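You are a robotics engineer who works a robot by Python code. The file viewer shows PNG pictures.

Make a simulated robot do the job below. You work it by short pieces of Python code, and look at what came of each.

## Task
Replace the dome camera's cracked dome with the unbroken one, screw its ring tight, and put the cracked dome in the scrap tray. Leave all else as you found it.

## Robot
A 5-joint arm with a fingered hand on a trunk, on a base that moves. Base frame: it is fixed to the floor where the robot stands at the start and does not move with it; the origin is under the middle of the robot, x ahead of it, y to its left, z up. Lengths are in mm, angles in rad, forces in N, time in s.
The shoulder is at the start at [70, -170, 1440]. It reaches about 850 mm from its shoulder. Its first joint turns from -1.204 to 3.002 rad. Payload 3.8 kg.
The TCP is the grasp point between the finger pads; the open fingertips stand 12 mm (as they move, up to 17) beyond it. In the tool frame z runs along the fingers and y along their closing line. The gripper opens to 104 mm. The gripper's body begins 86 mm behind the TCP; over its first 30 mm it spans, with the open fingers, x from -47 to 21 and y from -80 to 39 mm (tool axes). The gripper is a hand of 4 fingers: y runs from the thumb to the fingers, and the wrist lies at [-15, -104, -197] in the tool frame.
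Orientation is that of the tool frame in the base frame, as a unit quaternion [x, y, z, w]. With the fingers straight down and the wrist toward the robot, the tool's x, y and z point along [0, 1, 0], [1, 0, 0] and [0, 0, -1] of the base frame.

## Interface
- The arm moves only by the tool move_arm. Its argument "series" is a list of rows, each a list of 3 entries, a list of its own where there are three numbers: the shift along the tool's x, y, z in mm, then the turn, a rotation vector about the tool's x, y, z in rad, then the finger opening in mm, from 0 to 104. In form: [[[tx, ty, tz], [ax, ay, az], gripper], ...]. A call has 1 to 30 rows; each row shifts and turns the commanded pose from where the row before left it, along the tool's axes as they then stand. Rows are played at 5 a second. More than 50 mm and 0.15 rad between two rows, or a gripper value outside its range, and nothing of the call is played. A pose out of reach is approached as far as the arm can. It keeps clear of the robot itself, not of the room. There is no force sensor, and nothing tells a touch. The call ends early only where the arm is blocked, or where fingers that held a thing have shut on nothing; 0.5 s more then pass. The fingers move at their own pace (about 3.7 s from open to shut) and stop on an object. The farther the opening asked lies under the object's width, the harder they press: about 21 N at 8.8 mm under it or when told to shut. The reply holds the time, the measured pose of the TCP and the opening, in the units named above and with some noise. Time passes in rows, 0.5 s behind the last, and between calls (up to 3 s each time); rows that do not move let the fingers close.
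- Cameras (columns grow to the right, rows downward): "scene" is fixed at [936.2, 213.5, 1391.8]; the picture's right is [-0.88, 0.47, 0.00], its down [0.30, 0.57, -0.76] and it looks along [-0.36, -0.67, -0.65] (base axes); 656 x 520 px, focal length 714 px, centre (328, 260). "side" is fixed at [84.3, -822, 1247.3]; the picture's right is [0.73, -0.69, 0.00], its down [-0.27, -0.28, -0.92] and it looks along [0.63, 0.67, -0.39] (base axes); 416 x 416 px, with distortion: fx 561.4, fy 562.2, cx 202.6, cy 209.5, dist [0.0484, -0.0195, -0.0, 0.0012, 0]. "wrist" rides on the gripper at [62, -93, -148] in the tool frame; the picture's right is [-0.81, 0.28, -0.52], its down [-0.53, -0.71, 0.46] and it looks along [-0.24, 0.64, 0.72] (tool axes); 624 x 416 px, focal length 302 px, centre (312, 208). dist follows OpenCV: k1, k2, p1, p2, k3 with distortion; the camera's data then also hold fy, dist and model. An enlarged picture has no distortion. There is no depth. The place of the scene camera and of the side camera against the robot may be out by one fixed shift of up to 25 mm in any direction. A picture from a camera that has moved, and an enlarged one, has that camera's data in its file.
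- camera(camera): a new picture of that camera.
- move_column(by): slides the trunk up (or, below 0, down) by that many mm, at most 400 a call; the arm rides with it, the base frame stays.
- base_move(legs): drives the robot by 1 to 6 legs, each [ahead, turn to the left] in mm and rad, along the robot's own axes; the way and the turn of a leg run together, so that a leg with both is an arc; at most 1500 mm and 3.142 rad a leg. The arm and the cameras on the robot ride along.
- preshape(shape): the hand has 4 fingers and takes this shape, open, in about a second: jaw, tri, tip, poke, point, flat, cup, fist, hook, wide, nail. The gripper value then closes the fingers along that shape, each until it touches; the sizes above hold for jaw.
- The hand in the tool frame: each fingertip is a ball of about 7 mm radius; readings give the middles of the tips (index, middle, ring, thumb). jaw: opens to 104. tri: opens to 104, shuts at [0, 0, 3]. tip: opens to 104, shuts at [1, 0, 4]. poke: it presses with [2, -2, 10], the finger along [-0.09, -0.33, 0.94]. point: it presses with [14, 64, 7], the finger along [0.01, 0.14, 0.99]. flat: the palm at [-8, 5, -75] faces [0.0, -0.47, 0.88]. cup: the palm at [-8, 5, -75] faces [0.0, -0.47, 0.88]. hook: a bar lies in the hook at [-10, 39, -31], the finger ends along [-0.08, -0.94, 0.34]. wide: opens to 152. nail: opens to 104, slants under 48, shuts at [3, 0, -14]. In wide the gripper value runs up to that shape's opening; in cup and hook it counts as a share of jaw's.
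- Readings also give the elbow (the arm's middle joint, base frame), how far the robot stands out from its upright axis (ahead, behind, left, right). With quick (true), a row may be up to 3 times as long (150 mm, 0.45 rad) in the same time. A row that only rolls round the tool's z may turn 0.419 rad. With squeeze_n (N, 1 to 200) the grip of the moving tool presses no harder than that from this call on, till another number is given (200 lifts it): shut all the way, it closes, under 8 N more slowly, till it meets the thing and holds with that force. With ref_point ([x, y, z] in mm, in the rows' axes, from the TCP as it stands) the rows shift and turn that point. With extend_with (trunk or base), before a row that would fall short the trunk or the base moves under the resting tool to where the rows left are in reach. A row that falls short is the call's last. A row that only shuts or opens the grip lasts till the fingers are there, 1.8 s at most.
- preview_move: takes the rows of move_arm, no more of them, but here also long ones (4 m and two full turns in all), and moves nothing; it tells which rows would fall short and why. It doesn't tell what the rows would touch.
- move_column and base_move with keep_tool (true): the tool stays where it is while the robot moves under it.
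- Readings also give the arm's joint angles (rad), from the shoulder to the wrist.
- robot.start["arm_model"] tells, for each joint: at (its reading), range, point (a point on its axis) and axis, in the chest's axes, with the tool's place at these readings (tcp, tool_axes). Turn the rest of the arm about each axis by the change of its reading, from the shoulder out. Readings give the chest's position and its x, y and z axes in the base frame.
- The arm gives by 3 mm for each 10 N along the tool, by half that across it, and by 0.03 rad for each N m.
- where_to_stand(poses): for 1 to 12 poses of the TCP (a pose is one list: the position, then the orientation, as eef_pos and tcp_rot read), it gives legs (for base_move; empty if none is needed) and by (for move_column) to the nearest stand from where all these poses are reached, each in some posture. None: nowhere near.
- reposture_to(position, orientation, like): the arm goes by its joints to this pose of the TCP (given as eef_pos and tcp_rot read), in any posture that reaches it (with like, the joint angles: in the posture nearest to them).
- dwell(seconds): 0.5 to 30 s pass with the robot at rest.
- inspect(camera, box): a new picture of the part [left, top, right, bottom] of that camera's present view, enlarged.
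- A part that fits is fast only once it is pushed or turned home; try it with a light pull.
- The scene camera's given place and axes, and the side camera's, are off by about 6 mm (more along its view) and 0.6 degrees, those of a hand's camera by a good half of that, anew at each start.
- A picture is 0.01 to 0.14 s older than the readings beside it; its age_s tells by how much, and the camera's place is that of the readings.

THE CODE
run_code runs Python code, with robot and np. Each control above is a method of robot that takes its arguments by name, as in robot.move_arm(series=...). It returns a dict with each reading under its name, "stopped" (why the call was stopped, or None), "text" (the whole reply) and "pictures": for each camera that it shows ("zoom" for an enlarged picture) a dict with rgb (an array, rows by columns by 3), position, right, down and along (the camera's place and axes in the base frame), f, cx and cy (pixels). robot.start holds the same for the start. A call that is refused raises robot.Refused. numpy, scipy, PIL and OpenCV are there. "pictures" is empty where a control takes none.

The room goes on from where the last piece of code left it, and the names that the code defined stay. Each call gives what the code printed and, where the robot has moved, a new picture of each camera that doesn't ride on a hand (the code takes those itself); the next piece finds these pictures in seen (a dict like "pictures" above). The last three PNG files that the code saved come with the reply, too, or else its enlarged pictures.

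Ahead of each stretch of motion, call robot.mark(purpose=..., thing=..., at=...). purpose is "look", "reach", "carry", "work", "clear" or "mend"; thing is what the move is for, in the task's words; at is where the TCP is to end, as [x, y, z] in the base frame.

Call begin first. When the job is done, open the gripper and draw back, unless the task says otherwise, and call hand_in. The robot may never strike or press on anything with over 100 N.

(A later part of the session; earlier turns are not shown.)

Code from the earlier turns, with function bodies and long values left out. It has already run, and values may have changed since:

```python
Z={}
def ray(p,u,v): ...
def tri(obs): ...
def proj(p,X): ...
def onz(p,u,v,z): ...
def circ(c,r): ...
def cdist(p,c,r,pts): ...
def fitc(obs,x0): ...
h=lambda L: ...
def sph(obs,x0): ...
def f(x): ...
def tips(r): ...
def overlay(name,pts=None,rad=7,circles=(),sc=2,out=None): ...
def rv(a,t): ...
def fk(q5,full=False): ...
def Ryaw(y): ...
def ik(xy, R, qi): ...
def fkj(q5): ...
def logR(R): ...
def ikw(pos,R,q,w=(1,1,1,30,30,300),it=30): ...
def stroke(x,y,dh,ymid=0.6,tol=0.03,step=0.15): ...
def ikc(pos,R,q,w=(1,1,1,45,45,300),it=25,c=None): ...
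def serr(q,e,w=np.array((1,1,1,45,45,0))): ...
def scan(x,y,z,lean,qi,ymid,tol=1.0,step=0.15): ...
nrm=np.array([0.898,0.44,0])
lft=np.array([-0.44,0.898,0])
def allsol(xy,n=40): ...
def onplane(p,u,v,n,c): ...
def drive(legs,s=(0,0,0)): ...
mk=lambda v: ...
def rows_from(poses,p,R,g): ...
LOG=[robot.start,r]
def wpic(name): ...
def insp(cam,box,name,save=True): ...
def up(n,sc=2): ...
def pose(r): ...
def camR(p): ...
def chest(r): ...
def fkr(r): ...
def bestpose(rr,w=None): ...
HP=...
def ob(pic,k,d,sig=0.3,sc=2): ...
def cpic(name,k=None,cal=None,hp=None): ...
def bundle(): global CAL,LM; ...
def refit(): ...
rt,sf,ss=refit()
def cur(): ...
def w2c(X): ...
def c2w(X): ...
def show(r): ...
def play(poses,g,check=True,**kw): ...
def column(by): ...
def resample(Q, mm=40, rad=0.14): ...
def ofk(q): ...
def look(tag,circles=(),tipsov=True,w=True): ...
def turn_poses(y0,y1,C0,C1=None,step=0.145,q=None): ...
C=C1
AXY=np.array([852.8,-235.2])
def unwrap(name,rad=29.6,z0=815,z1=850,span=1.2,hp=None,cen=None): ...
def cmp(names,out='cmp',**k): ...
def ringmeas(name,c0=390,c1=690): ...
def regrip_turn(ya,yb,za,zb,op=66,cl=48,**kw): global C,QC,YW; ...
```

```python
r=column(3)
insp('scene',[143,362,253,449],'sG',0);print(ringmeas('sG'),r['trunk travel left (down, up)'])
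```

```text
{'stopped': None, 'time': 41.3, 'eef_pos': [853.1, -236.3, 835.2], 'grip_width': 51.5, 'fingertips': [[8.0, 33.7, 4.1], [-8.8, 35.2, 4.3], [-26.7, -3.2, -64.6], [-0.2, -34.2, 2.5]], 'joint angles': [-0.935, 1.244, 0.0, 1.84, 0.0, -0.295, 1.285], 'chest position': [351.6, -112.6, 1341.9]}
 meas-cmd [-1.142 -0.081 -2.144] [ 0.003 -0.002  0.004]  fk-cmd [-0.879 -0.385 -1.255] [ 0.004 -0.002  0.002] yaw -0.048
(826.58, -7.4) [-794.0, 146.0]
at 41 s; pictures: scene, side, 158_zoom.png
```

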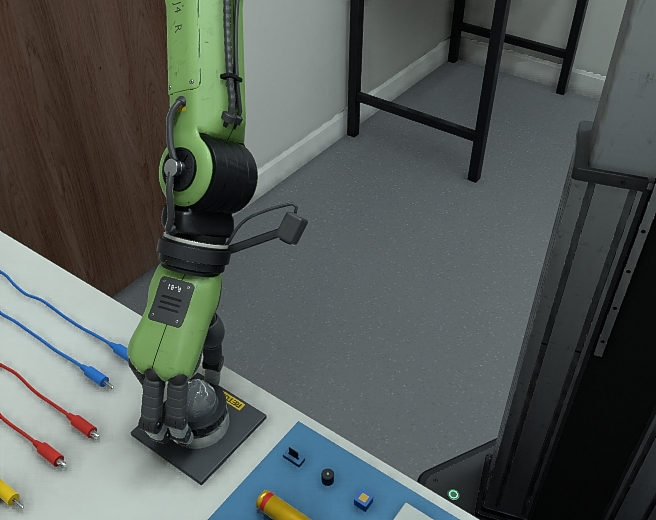

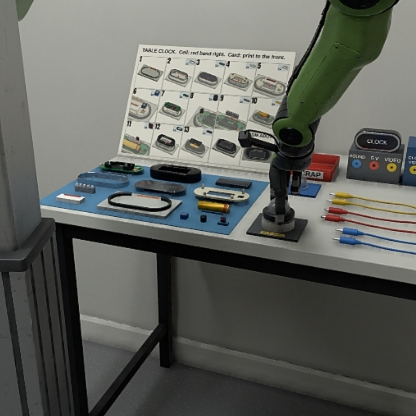

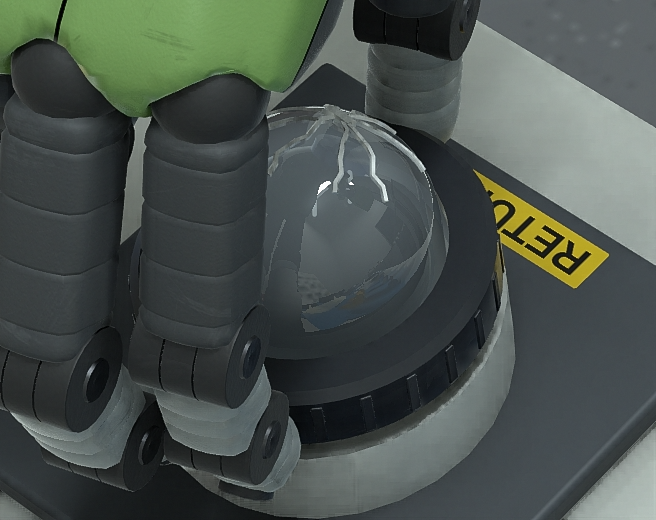

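```python
r=regrip_turn(-1.98,0.08,-511.0,-508.8)
look('H',tipsov=False);cmp(['sA','sF','sH']);print(ringmeas('sH',430,720))
```

```text
1.1 [0.0, 0.3, 0.4, 0.3, 0.2, 0.0, 0.2, 0.2, 0.0, 0.3, 0.7, 1.0, 0.9, 0.3]
{'stopped': None, 'time': 49.4, 'eef_pos': [853.8, -235.9, 835.7], 'grip_width': 51.7, 'fingertips': [[8.4, 34.5, 4.3], [-8.8, 33.3, 4.3], [-24.3, -4.5, -64.7], [-0.6, -33.9, 3.2]], 'joint angles': [-0.944, 1.264, 0.0, 1.799, 0.0, -0.18, 1.196], 'chest position': [351.3, -113.0, 1341.8]}
 meas-cmd [ 0.256 -0.152 -1.155] [-0.005 -0.004 -0.001]  fk-cmd [ 0.185 -1.514 -0.489] [-0.005 -0.002  0.002] yaw 0.082
["joints allow a turn about the tool's z of: [0.0, 0.0]"]
tcp [ 854.025 -236.12   835.385]
(827.23, 6.9)
at 49 s; pictures: scene, side, dHo.png, wHo.png, cmp.png
```

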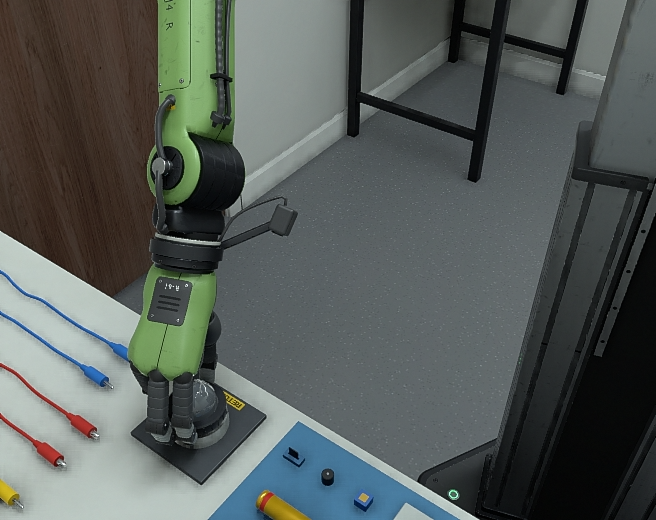

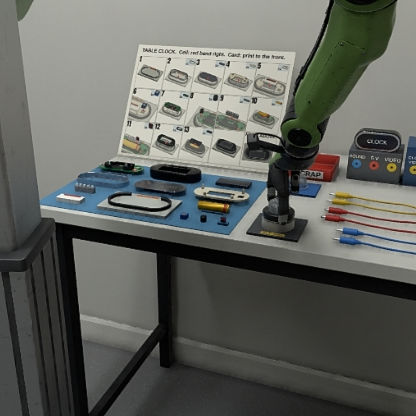

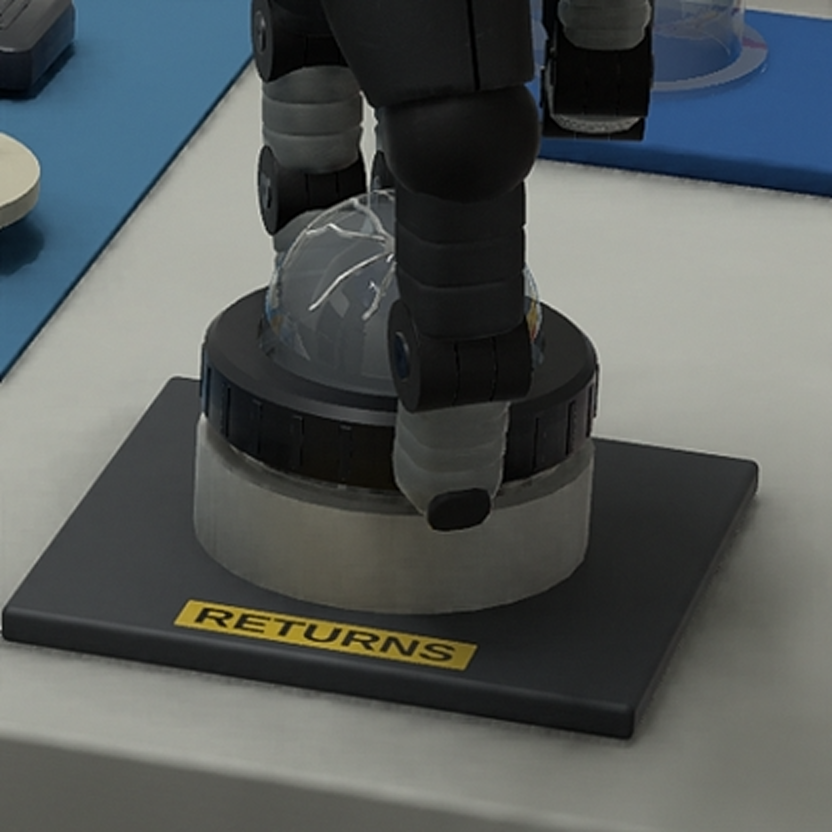

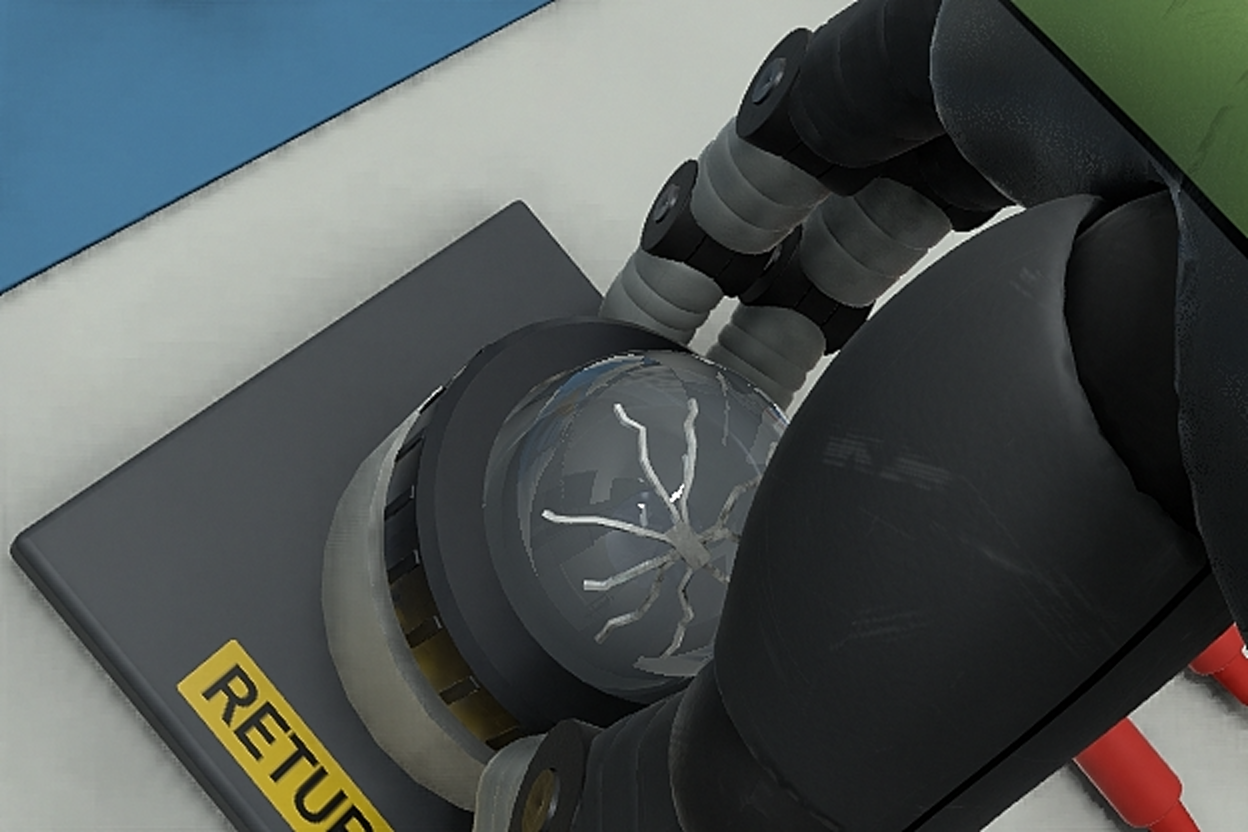

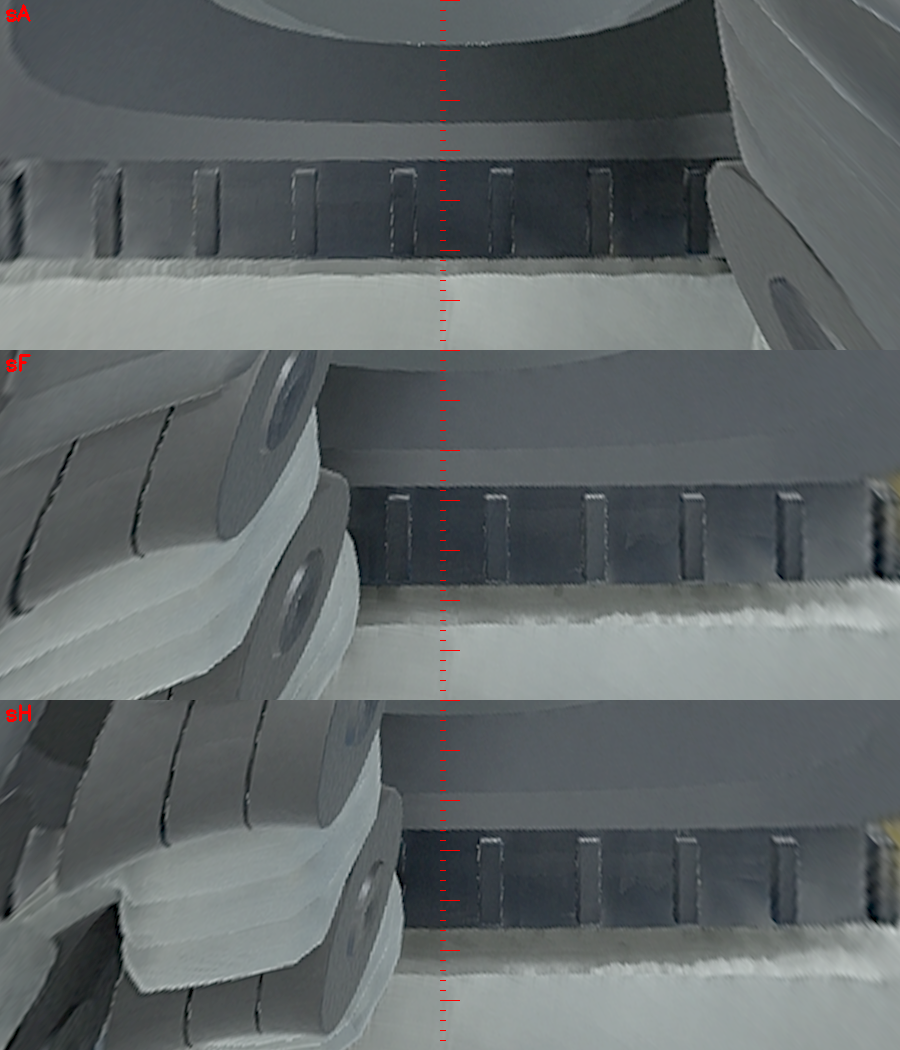

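```python
C[:2]=[280.6,-434.8]
r=regrip_turn(-1.98,0.08,-511.0,-508.3)
look('I',tipsov=False);cmp(['sA','sH','sI']);print(ringmeas('sI',430,720))
```

```text
1.0 [0.1, 0.4, 0.4, 0.4, 0.2, 0.0, 0.1, 0.2, 0.0, 0.3, 0.7, 1.0, 1.0, 0.4]
{'stopped': None, 'time': 57.4, 'eef_pos': [853.6, -236.4, 836.4], 'grip_width': 51.7, 'fingertips': [[8.0, 34.2, 4.1], [-9.0, 34.8, 4.1], [-25.8, -4.5, -65.9], [-2.2, -33.8, 3.0]], 'joint angles': [-0.946, 1.264, 0.0, 1.799, 0.0, -0.178, 1.199], 'chest position': [350.7, -112.7, 1341.1]}
 meas-cmd [ 0.144 -1.383 -0.238] [-0.002 -0.001  0.002]  fk-cmd [-0.483 -1.399 -1.199] [-0.002 -0.003  0.   ] yaw 0.08
["joints allow a turn about the tool's z of: [0.0, 0.0]"]
tcp [ 853.176 -236.177  835.341]
(827.89, 5.8)
at 57 s; pictures: scene, side, dIo.png, wIo.png, cmp.png
```

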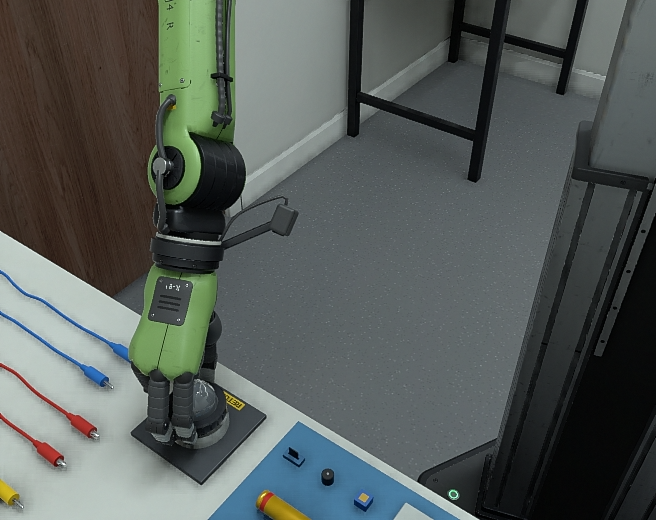

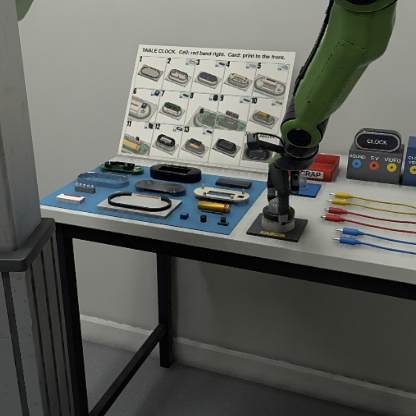

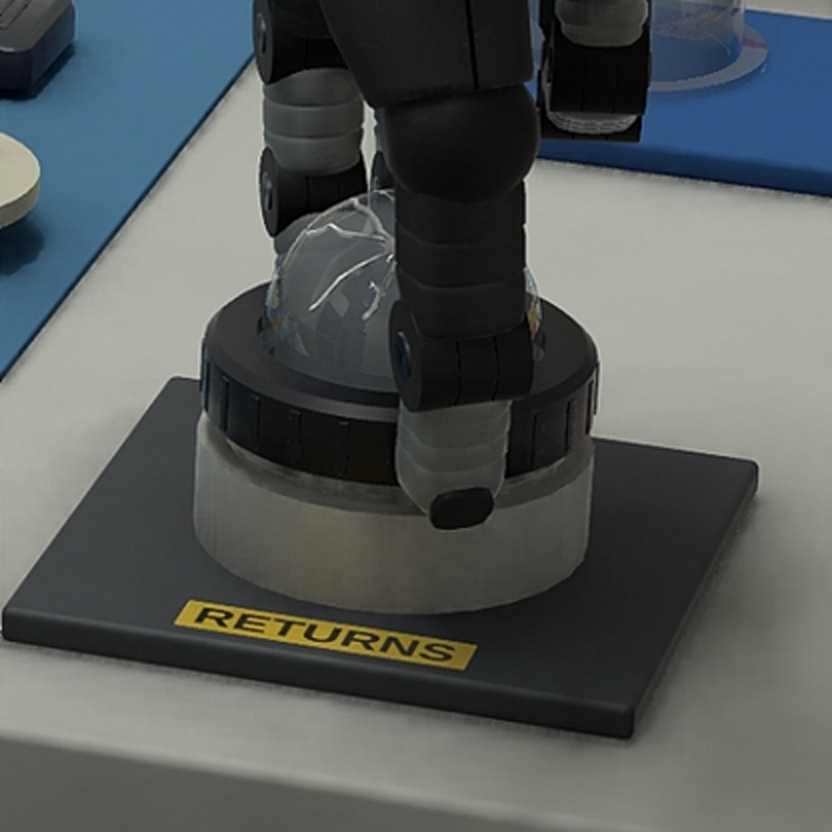

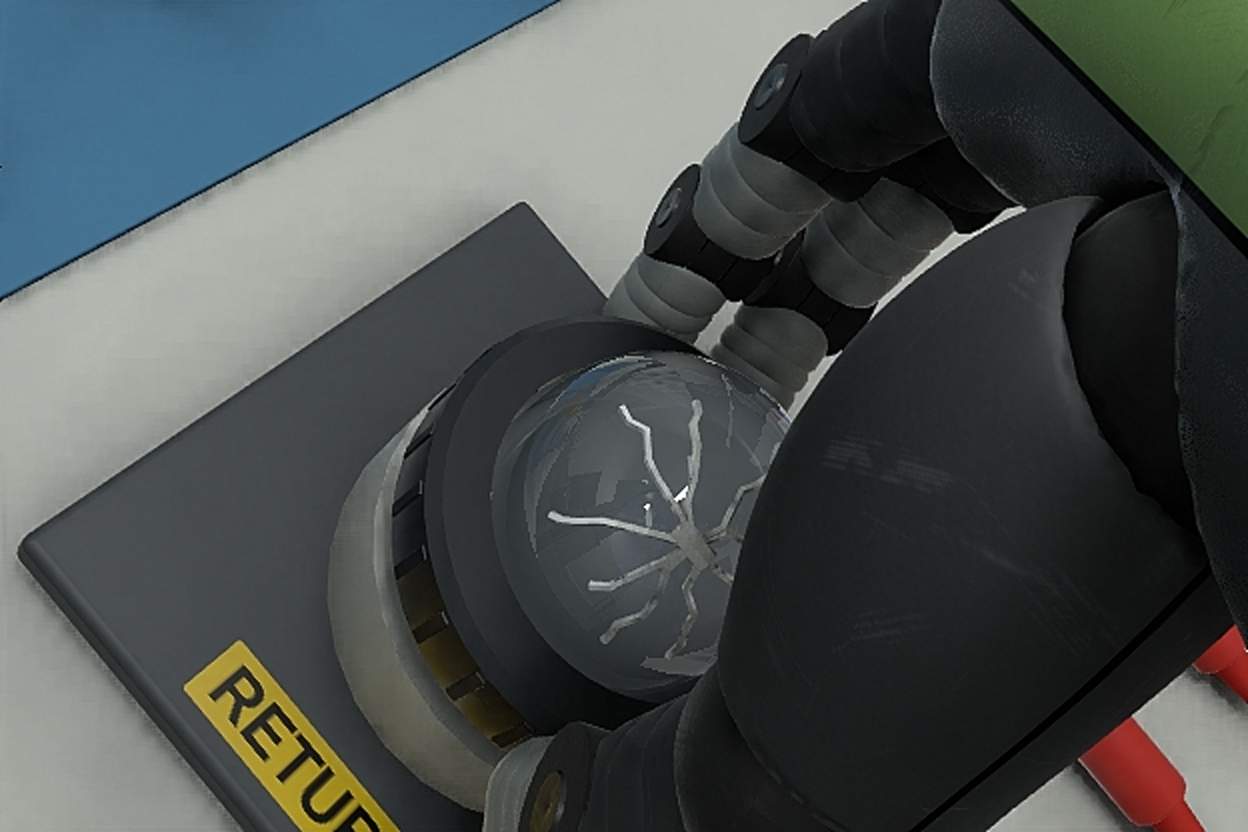

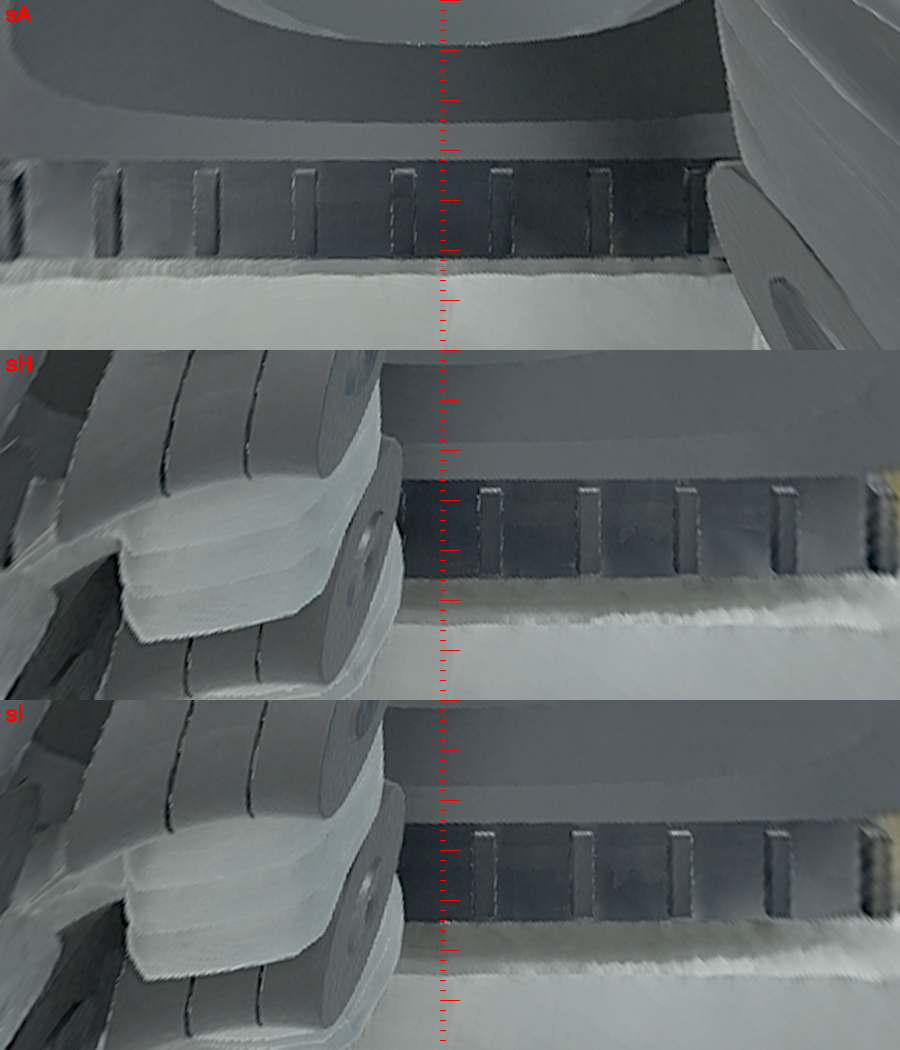

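```python
C[:2]=[280.8,-434.6]
r=regrip_turn(-1.98,0.08,-510.0,-507.6)
look('J',tipsov=False);cmp(['sA','sI','sJ']);print(ringmeas('sJ',430,720))
```

```text
1.0 [0.0, 0.3, 0.4, 0.3, 0.2, 0.0, 0.2, 0.2, 0.0, 0.4, 0.8, 1.1, 1.2, 0.6]
{'stopped': None, 'time': 65.7, 'eef_pos': [852.7, -235.7, 837.9], 'grip_width': 52.7, 'fingertips': [[8.0, 34.2, 4.1], [-10.8, 34.3, 3.4], [-25.8, -4.5, -65.9], [-2.2, -33.8, 3.0]], 'joint angles': [-0.951, 1.276, 0.0, 1.801, 0.0, -0.176, 1.21], 'chest position': [350.2, -112.4, 1341.2]}
 meas-cmd [-0.184 -0.777  0.29 ] [ 0.002 -0.002  0.002]  fk-cmd [-0.293 -1.306 -0.567] [ 0.001 -0.001  0.003] yaw 0.084
["joints allow a turn about the tool's z of: [0.0, 0.0]"]
tcp [ 852.508 -235.446  837.094]
(828.53, 5.1)
at 66 s; pictures: scene, side, dJo.png, wJo.png, cmp.png
```

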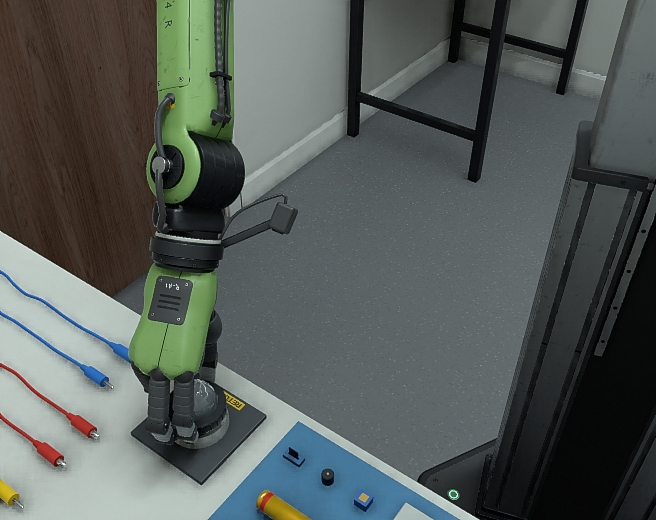

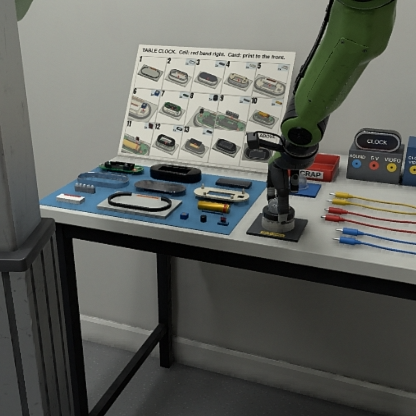

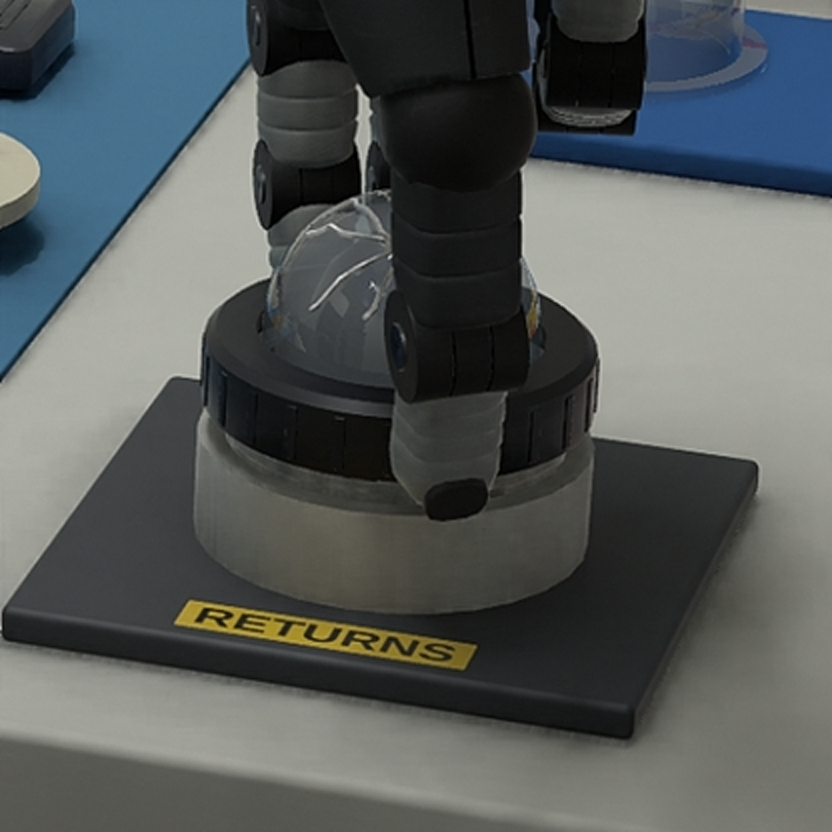

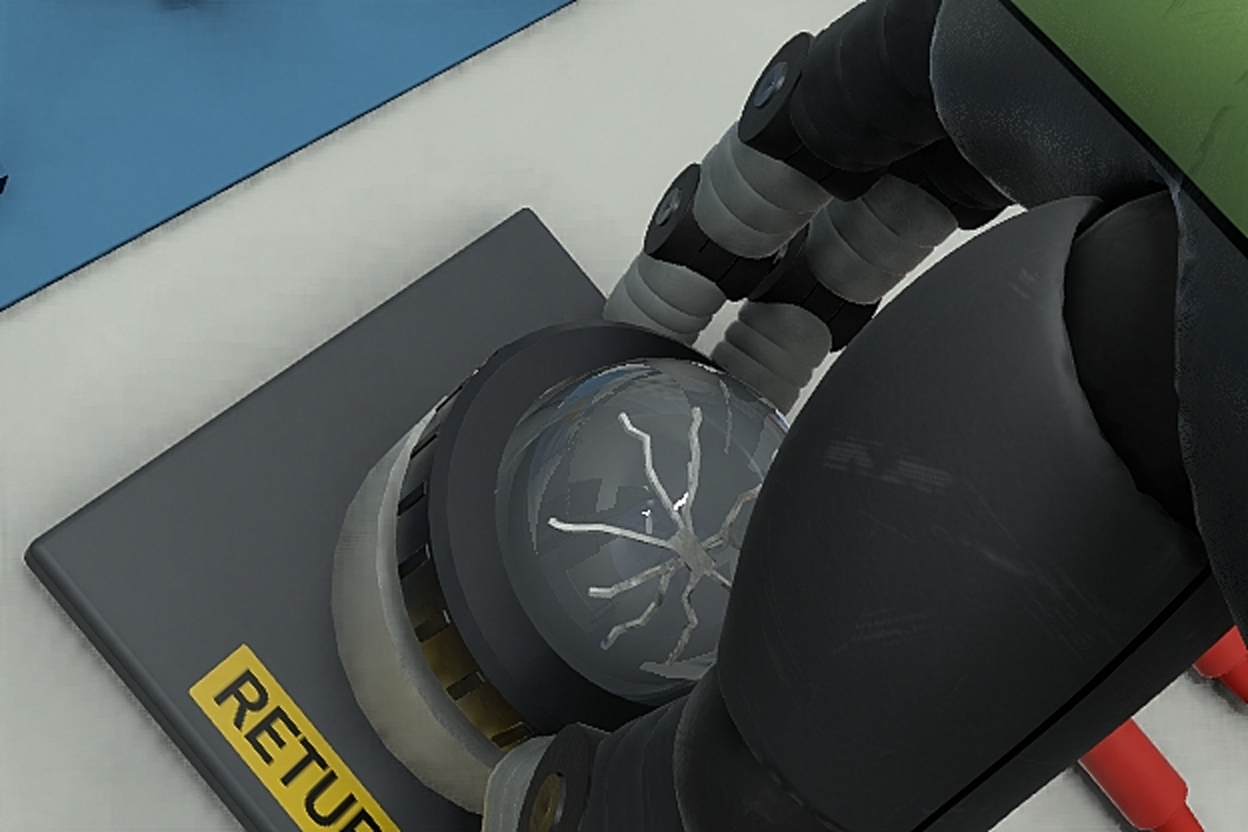

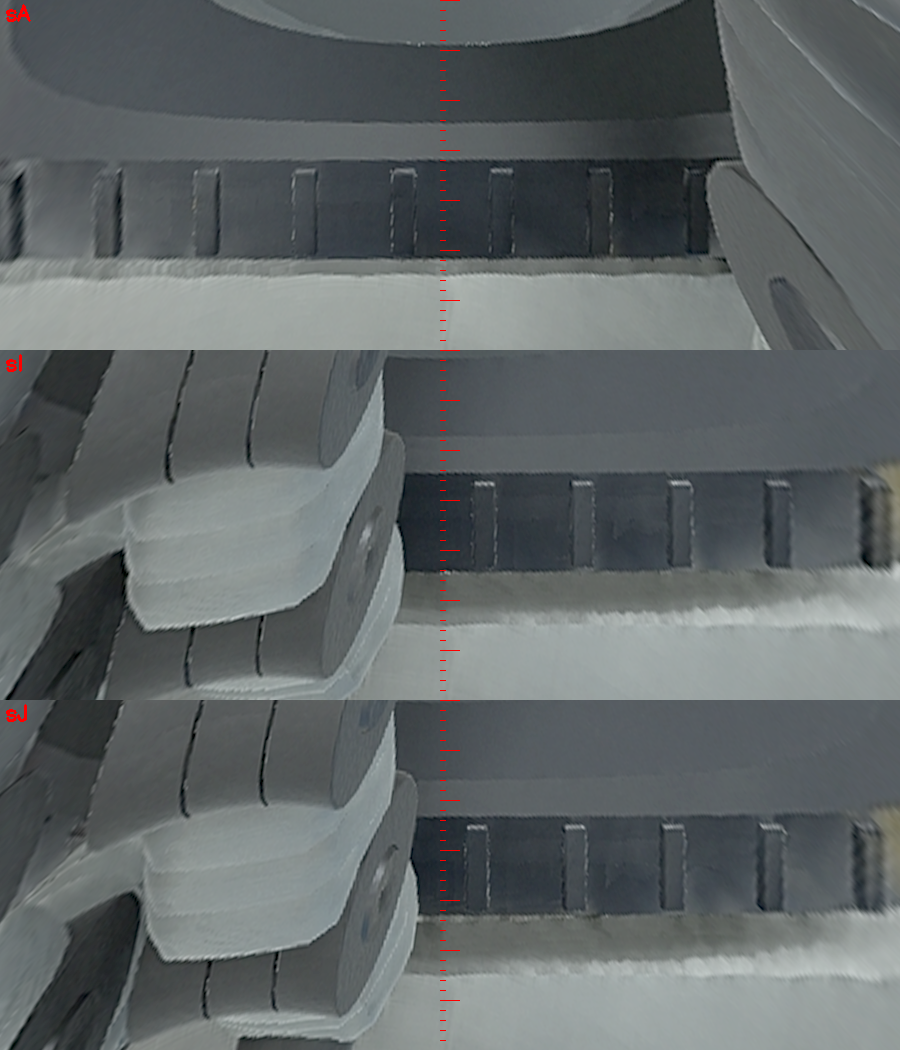

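```python
r=column(2.5)
insp('scene',[143,362,253,449],'sK',0);print(ringmeas('sK',440,730),r['trunk travel left (down, up)'])
```

```text
{'stopped': None, 'time': 66.2, 'eef_pos': [853.5, -236.7, 838.0], 'grip_width': 52.7, 'fingertips': [[8.1, 35.1, 4.1], [-10.8, 34.3, 3.4], [-25.8, -4.5, -65.9], [-0.7, -33.7, 2.5]], 'joint angles': [-0.951, 1.271, 0.0, 1.801, 0.0, -0.176, 1.204], 'chest position': [351.5, -111.8, 1342.5]}
 meas-cmd [-1.373 -1.888 -0.507] [-0.001 -0.001  0.006]  fk-cmd [-1.431 -0.915 -1.395] [ 0.    -0.002  0.004] yaw 0.084
(828.54, 5.0) [-797.0, 143.0]
at 66 s; pictures: scene, side, 179_zoom.png
```

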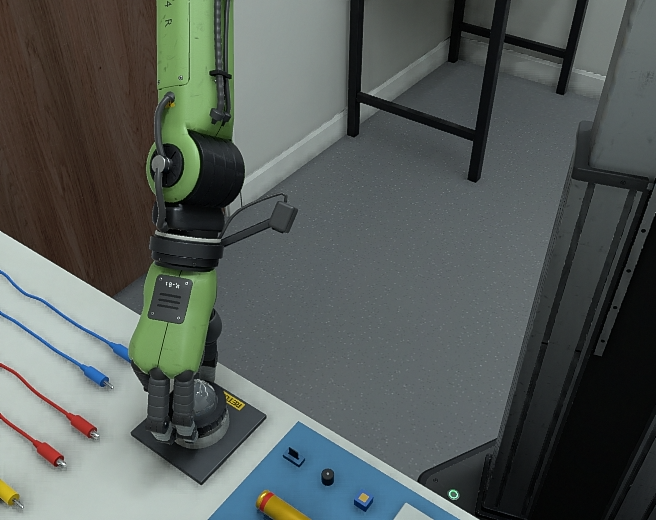

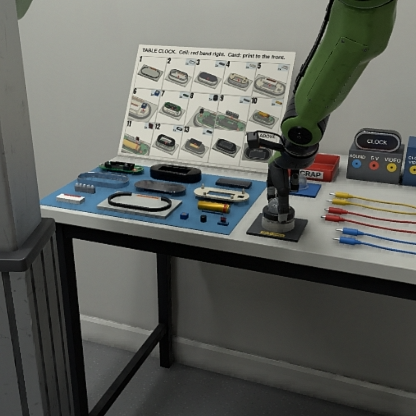

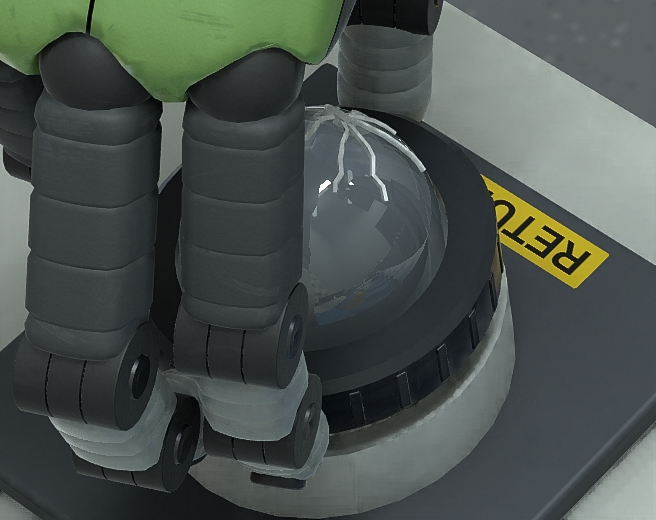

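```python
r=regrip_turn(-1.98,0.08,-511.0,-508.5)
look('L',tipsov=False);cmp(['sA','sJ','sL']);print(ringmeas('sL',440,730))
```

```text
1.1 [0.1, 0.4, 0.5, 0.4, 0.2, 0.0, 0.1, 0.2, 0.0, 0.3, 0.7, 1.0, 1.0, 0.3]
{'stopped': None, 'time': 74.5, 'eef_pos': [851.7, -234.9, 839.0], 'grip_width': 51.7, 'fingertips': [[8.9, 33.1, 3.6], [-9.9, 32.1, 4.2], [-25.8, -4.5, -65.9], [-1.5, -33.5, 2.9]], 'joint angles': [-0.948, 1.269, 0.0, 1.803, 0.0, -0.18, 1.201], 'chest position': [351.1, -111.7, 1345.5]}
 meas-cmd [-1.361  0.638 -2.141] [-0.001  0.001  0.002]  fk-cmd [-0.263 -0.639 -0.264] [-0.002 -0.     0.004] yaw 0.084
["joints allow a turn about the tool's z of: [0.0, 0.0]"]
tcp [ 852.736 -234.934  839.877]
(830.29, 5.5)
at 74 s; pictures: scene, side, dLo.png, wLo.png, cmp.png
```

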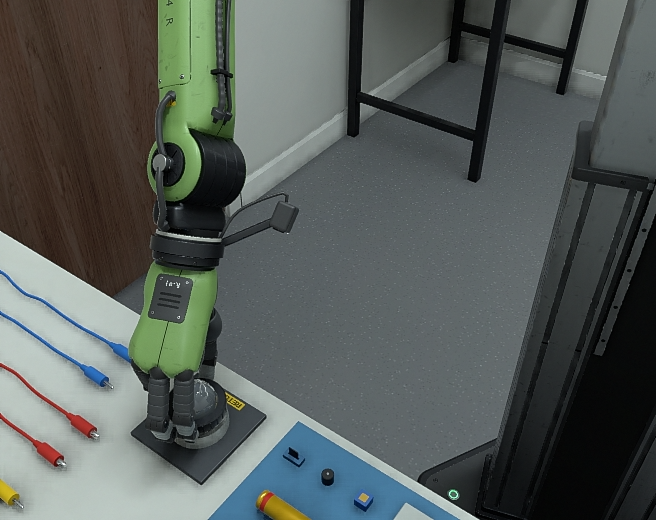

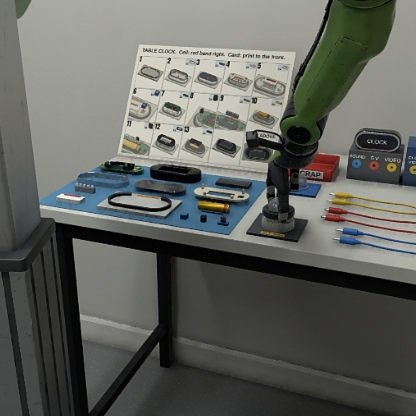

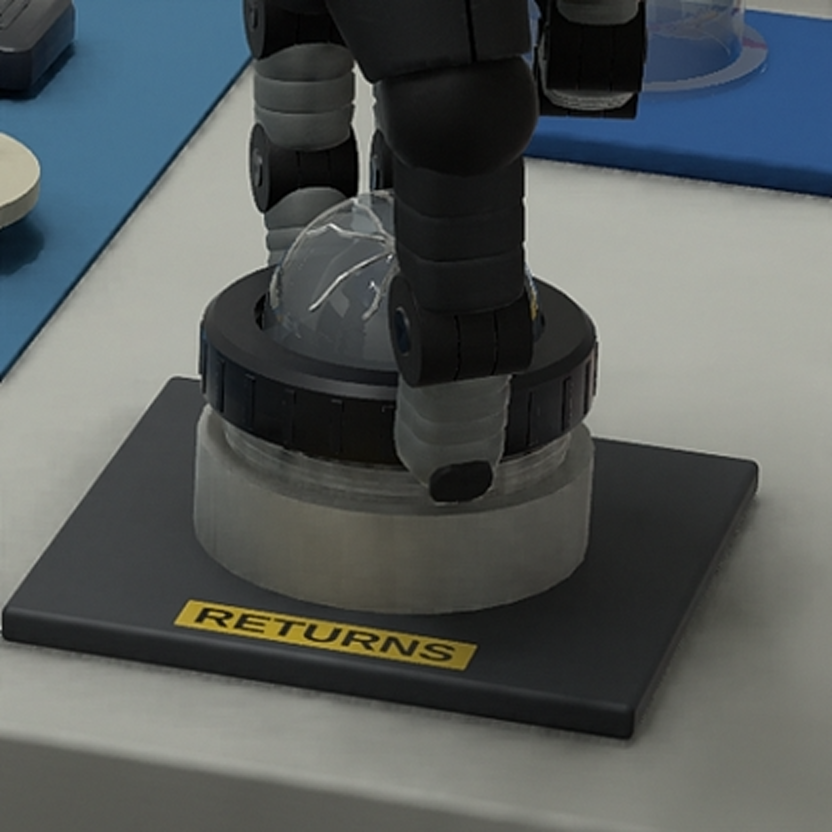

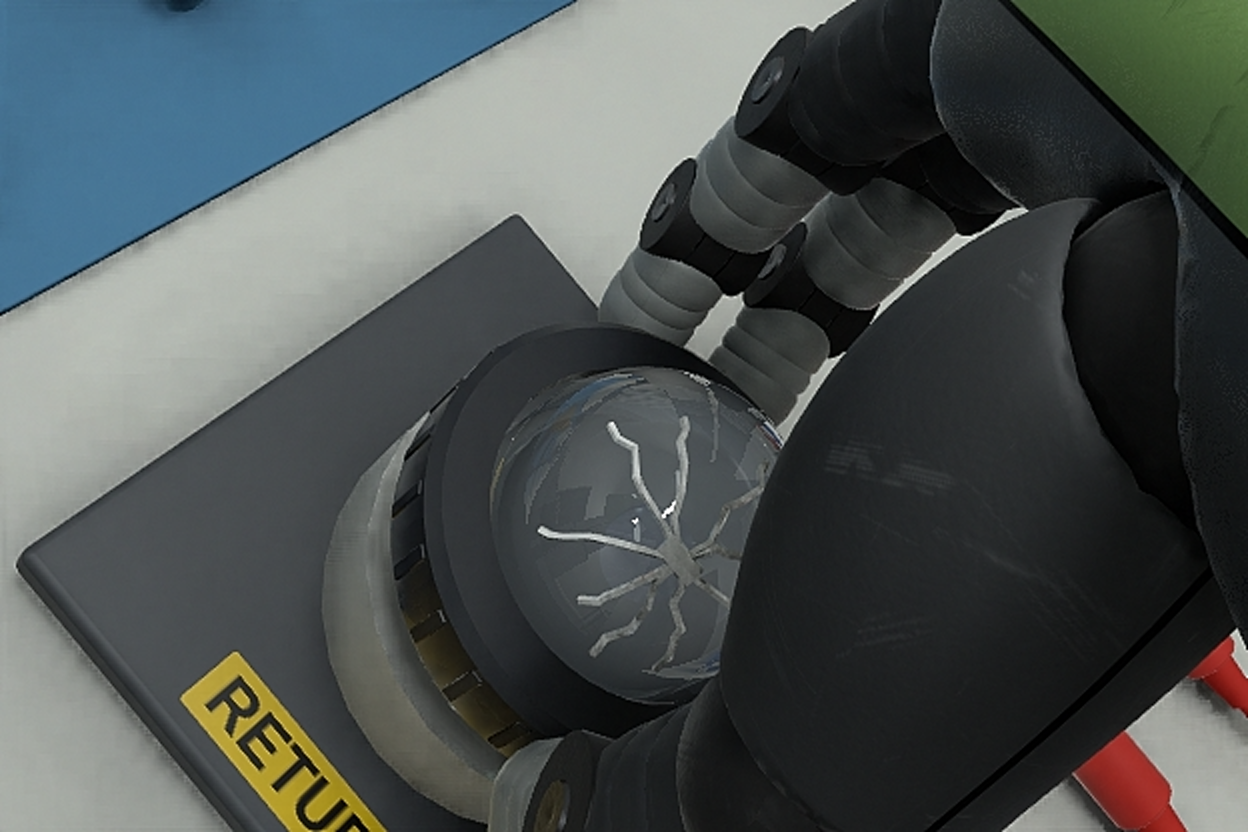

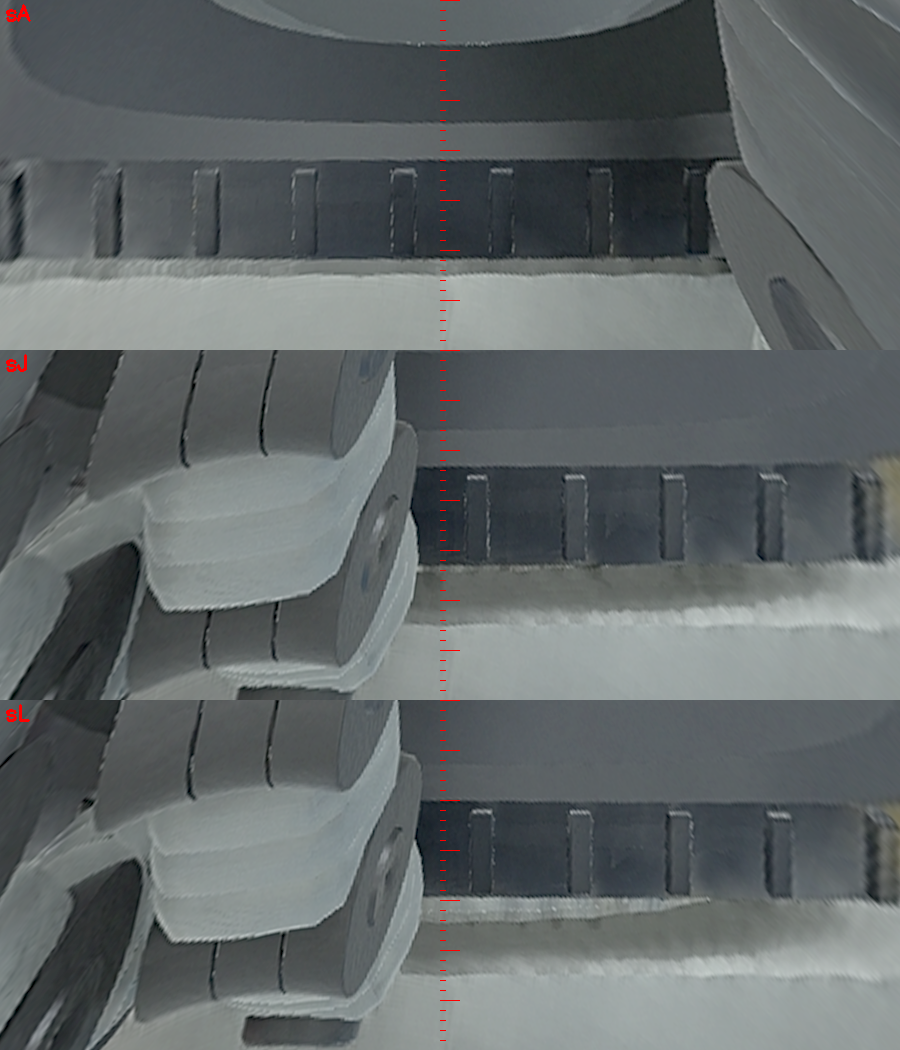

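```python
CHW=np.array([350.4,-112.0,1344.0]);CRW=rv(np.array([0,0,1.]),0.7565)
OFF=np.r_[np.array([280.8,-434.8])-(CRW.T@(np.r_[AXY,0]-CHW))[:2],0];print(OFF)
def w2c(X): return CRW.T@(np.asarray(X,float)-CHW)+OFF
def c2w(X): return CHW+CRW@(np.asarray(X,float)-OFF)
def dl(d,l,z=0): return nrm*d+lft*l+[0,0,z]
def todl(X): return np.array([np.asarray(X)[:3]@nrm,np.asarray(X)[:3]@lft,X[2]])
w7=cpic('w7',hp=HP[2][:2]);w2=cpic('w2',1)
print('plug tips',[todl(onz(w7,u,v,805)).round() for u,v in [(59,139),(106,164),(162,192),(200,214),(258,214),(289,232)]])
for n in ['pFL','pBL','pBR','matF','padFL','padFR','tFL','tBL']:print(n,todl(LM[n]))
print('spare',todl(sf),todl(ss),'axis',todl(np.r_[AXY,0]))
print('mat back',todl(onz(w2,287,138,802)))
def yawsols(c,h_):
    out=[];q=np.array([0.,0.6,1.7,-1.5,1.4]);ys=np.arange(-2.0,0.9,0.05);E=[];Q=[]
    for y in ys:
        q,e=ikc(np.r_[c[:2],h_],Ryaw(y),q,w=(1,1,1,70,70,300),it=15);E.append(serr(q,e)+100*abs(e[5]));Q.append(q)
    return [(round(float(ys[i]),2),round(float(E[i]),1)) for i in range(1,len(ys)-1) if E[i]<=E[i-1] and E[i]<=E[i+1] and E[i]<4]
for n,X in (('ring',np.r_[AXY,0]),('park',dl(770,-580)),('spare',ss[:3]),('tray',dl(1003,-585))):
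    c=w2c(X);print(n,c[:2])
    for h_ in (-540,-520,-500,-480,-460,-440):print('  ',h_,yawsols(c,h_))
```

```text
[-0.005 -0.366  0.   ]
plug tips [array([ 864., -652.,  805.]), array([ 824., -653.,  805.]), array([ 773., -656.,  805.]), array([ 733., -656.,  805.]), array([ 682., -691.,  805.]), array([ 642., -691.,  805.])]
pFL [ 614.87  -539.052  805.795]
pBL [ 709.735 -539.219  805.374]
pBR [ 709.566 -633.953  805.848]
matF [ 600.096 -509.707  802.971]
padFL [ 838.515 -549.694  806.964]
padFR [ 838.681 -624.697  806.466]
tFL [ 942.157 -534.218  833.755]
tBL [1051.431 -535.61   835.155]
spare [ 881.567 -576.708  808.991] [ 879.812 -576.971  818.421] axis [ 662.326 -586.442    0.   ]
mat back [ 897.748 -512.69   802.   ]
ring [ 280.8 -434.8]
   -540 [(-0.6, 0.0)]
   -520 [(-0.55, 0.0)]
   -500 [(-1.55, 0.2), (-0.65, 0.1), (0.35, 0.0)]
   -480 [(-1.6, 1.4), (-0.7, 0.0), (0.8, 0.4)]
   -460 [(-1.7, 2.7), (-0.75, 0.0)]
   -440 [(-1.7, 3.9), (-1.0, 4.0)]
park [ 385.547 -460.563]
   -540 [(-1.1, 0.1)]
   -520 [(-1.2, 0.1)]
   -500 [(-1.3, 0.1)]
   -480 [(-1.45, 0.1)]
   -460 [(-1.6, 0.1)]
   -440 [(-1.8, 0.0), (-0.4, 2.5)]
spare [ 491.32  -490.214]
   -540 [(-1.0, 0.3)]
   -520 [(-1.05, 0.3)]
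   -500 [(-1.1, 0.3)]
   -480 [(-1.15, 0.3)]
   -460 [(-1.2, 0.4)]
   -440 [(-1.3, 0.4)]
tray [ 606.597 -534.396]
   -540 []
   -520 [(-0.75, 2.4)]
   -500 [(-0.9, 0.5)]
   -480 [(-0.9, 0.6)]
   -460 [(-0.95, 0.1)]
   -440 [(-1.0, 0.5)]
at 74 s; pictures: none, as the robot has not moved
```

```python
ringPark=dl(755,-598,813)
robot.mark(purpose='carry',thing="the dome camera's ring",at=[float(v) for v in ringPark])
r=column(42);CHW[2]+=42
dA=cpic('dA')
print('plate bottom',[onplane(dA,*h([u,v]),nrm,614.6)[2] for u,v in [(5,640),(320,689),(628,738)]])
print('pad bottom',[onplane(cpic('d3'),*h([u,v]),nrm,838.0)[2] for u,v in [(120,571),(598,633)]])
insp('scene',[133,330,263,455],'sM',0);insp('side',[238,165,322,249],'dM',0);insp('wrist',[200,150,410,330],'wM',0)
hp=bestpose(cur(),Z['wM']);Z['wM']['hp']=hp;print(hp)
for c in 'sdw': overlay(cpic(c+'M',hp=hp),hp[0]+np.array(r['fingertips'])[[0,1,3]]@hp[1].T,circles=[(np.r_[AXY,873],29.6),(np.r_[AXY,882.9],29.6)],out=c+'Mo')
```

```text
{'stopped': None, 'time': 75.4, 'eef_pos': [850.8, -235.3, 882.0], 'grip_width': 51.7, 'fingertips': [[8.9, 33.1, 3.6], [-8.7, 32.5, 4.0], [-25.8, -4.5, -65.9], [0.8, -34.3, 2.9]], 'joint angles': [-0.948, 1.264, 0.0, 1.805, 0.0, -0.182, 1.201], 'chest position': [349.5, -112.9, 1386.4]}
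 meas-cmd [-0.525  1.261 -0.611] [-0.001 -0.001 -0.001]  fk-cmd [-1.246  0.517 -0.88 ] [ 0.001 -0.    -0.   ] yaw 0.08
plate bottom [np.float64(801.6375100569699), np.float64(801.622427042694), np.float64(801.4345123336919)]
pad bottom [np.float64(802.2607143696196), np.float64(802.1472886979248)]
(array([ 851.158, -235.313,  881.674]), array([[-0.742,  0.67 , -0.005],
       [ 0.67 ,  0.742, -0.002],
       [ 0.002, -0.005, -1.   ]]))
at 75 s; pictures: scene, side, sMo.png, dMo.png, wMo.png
```

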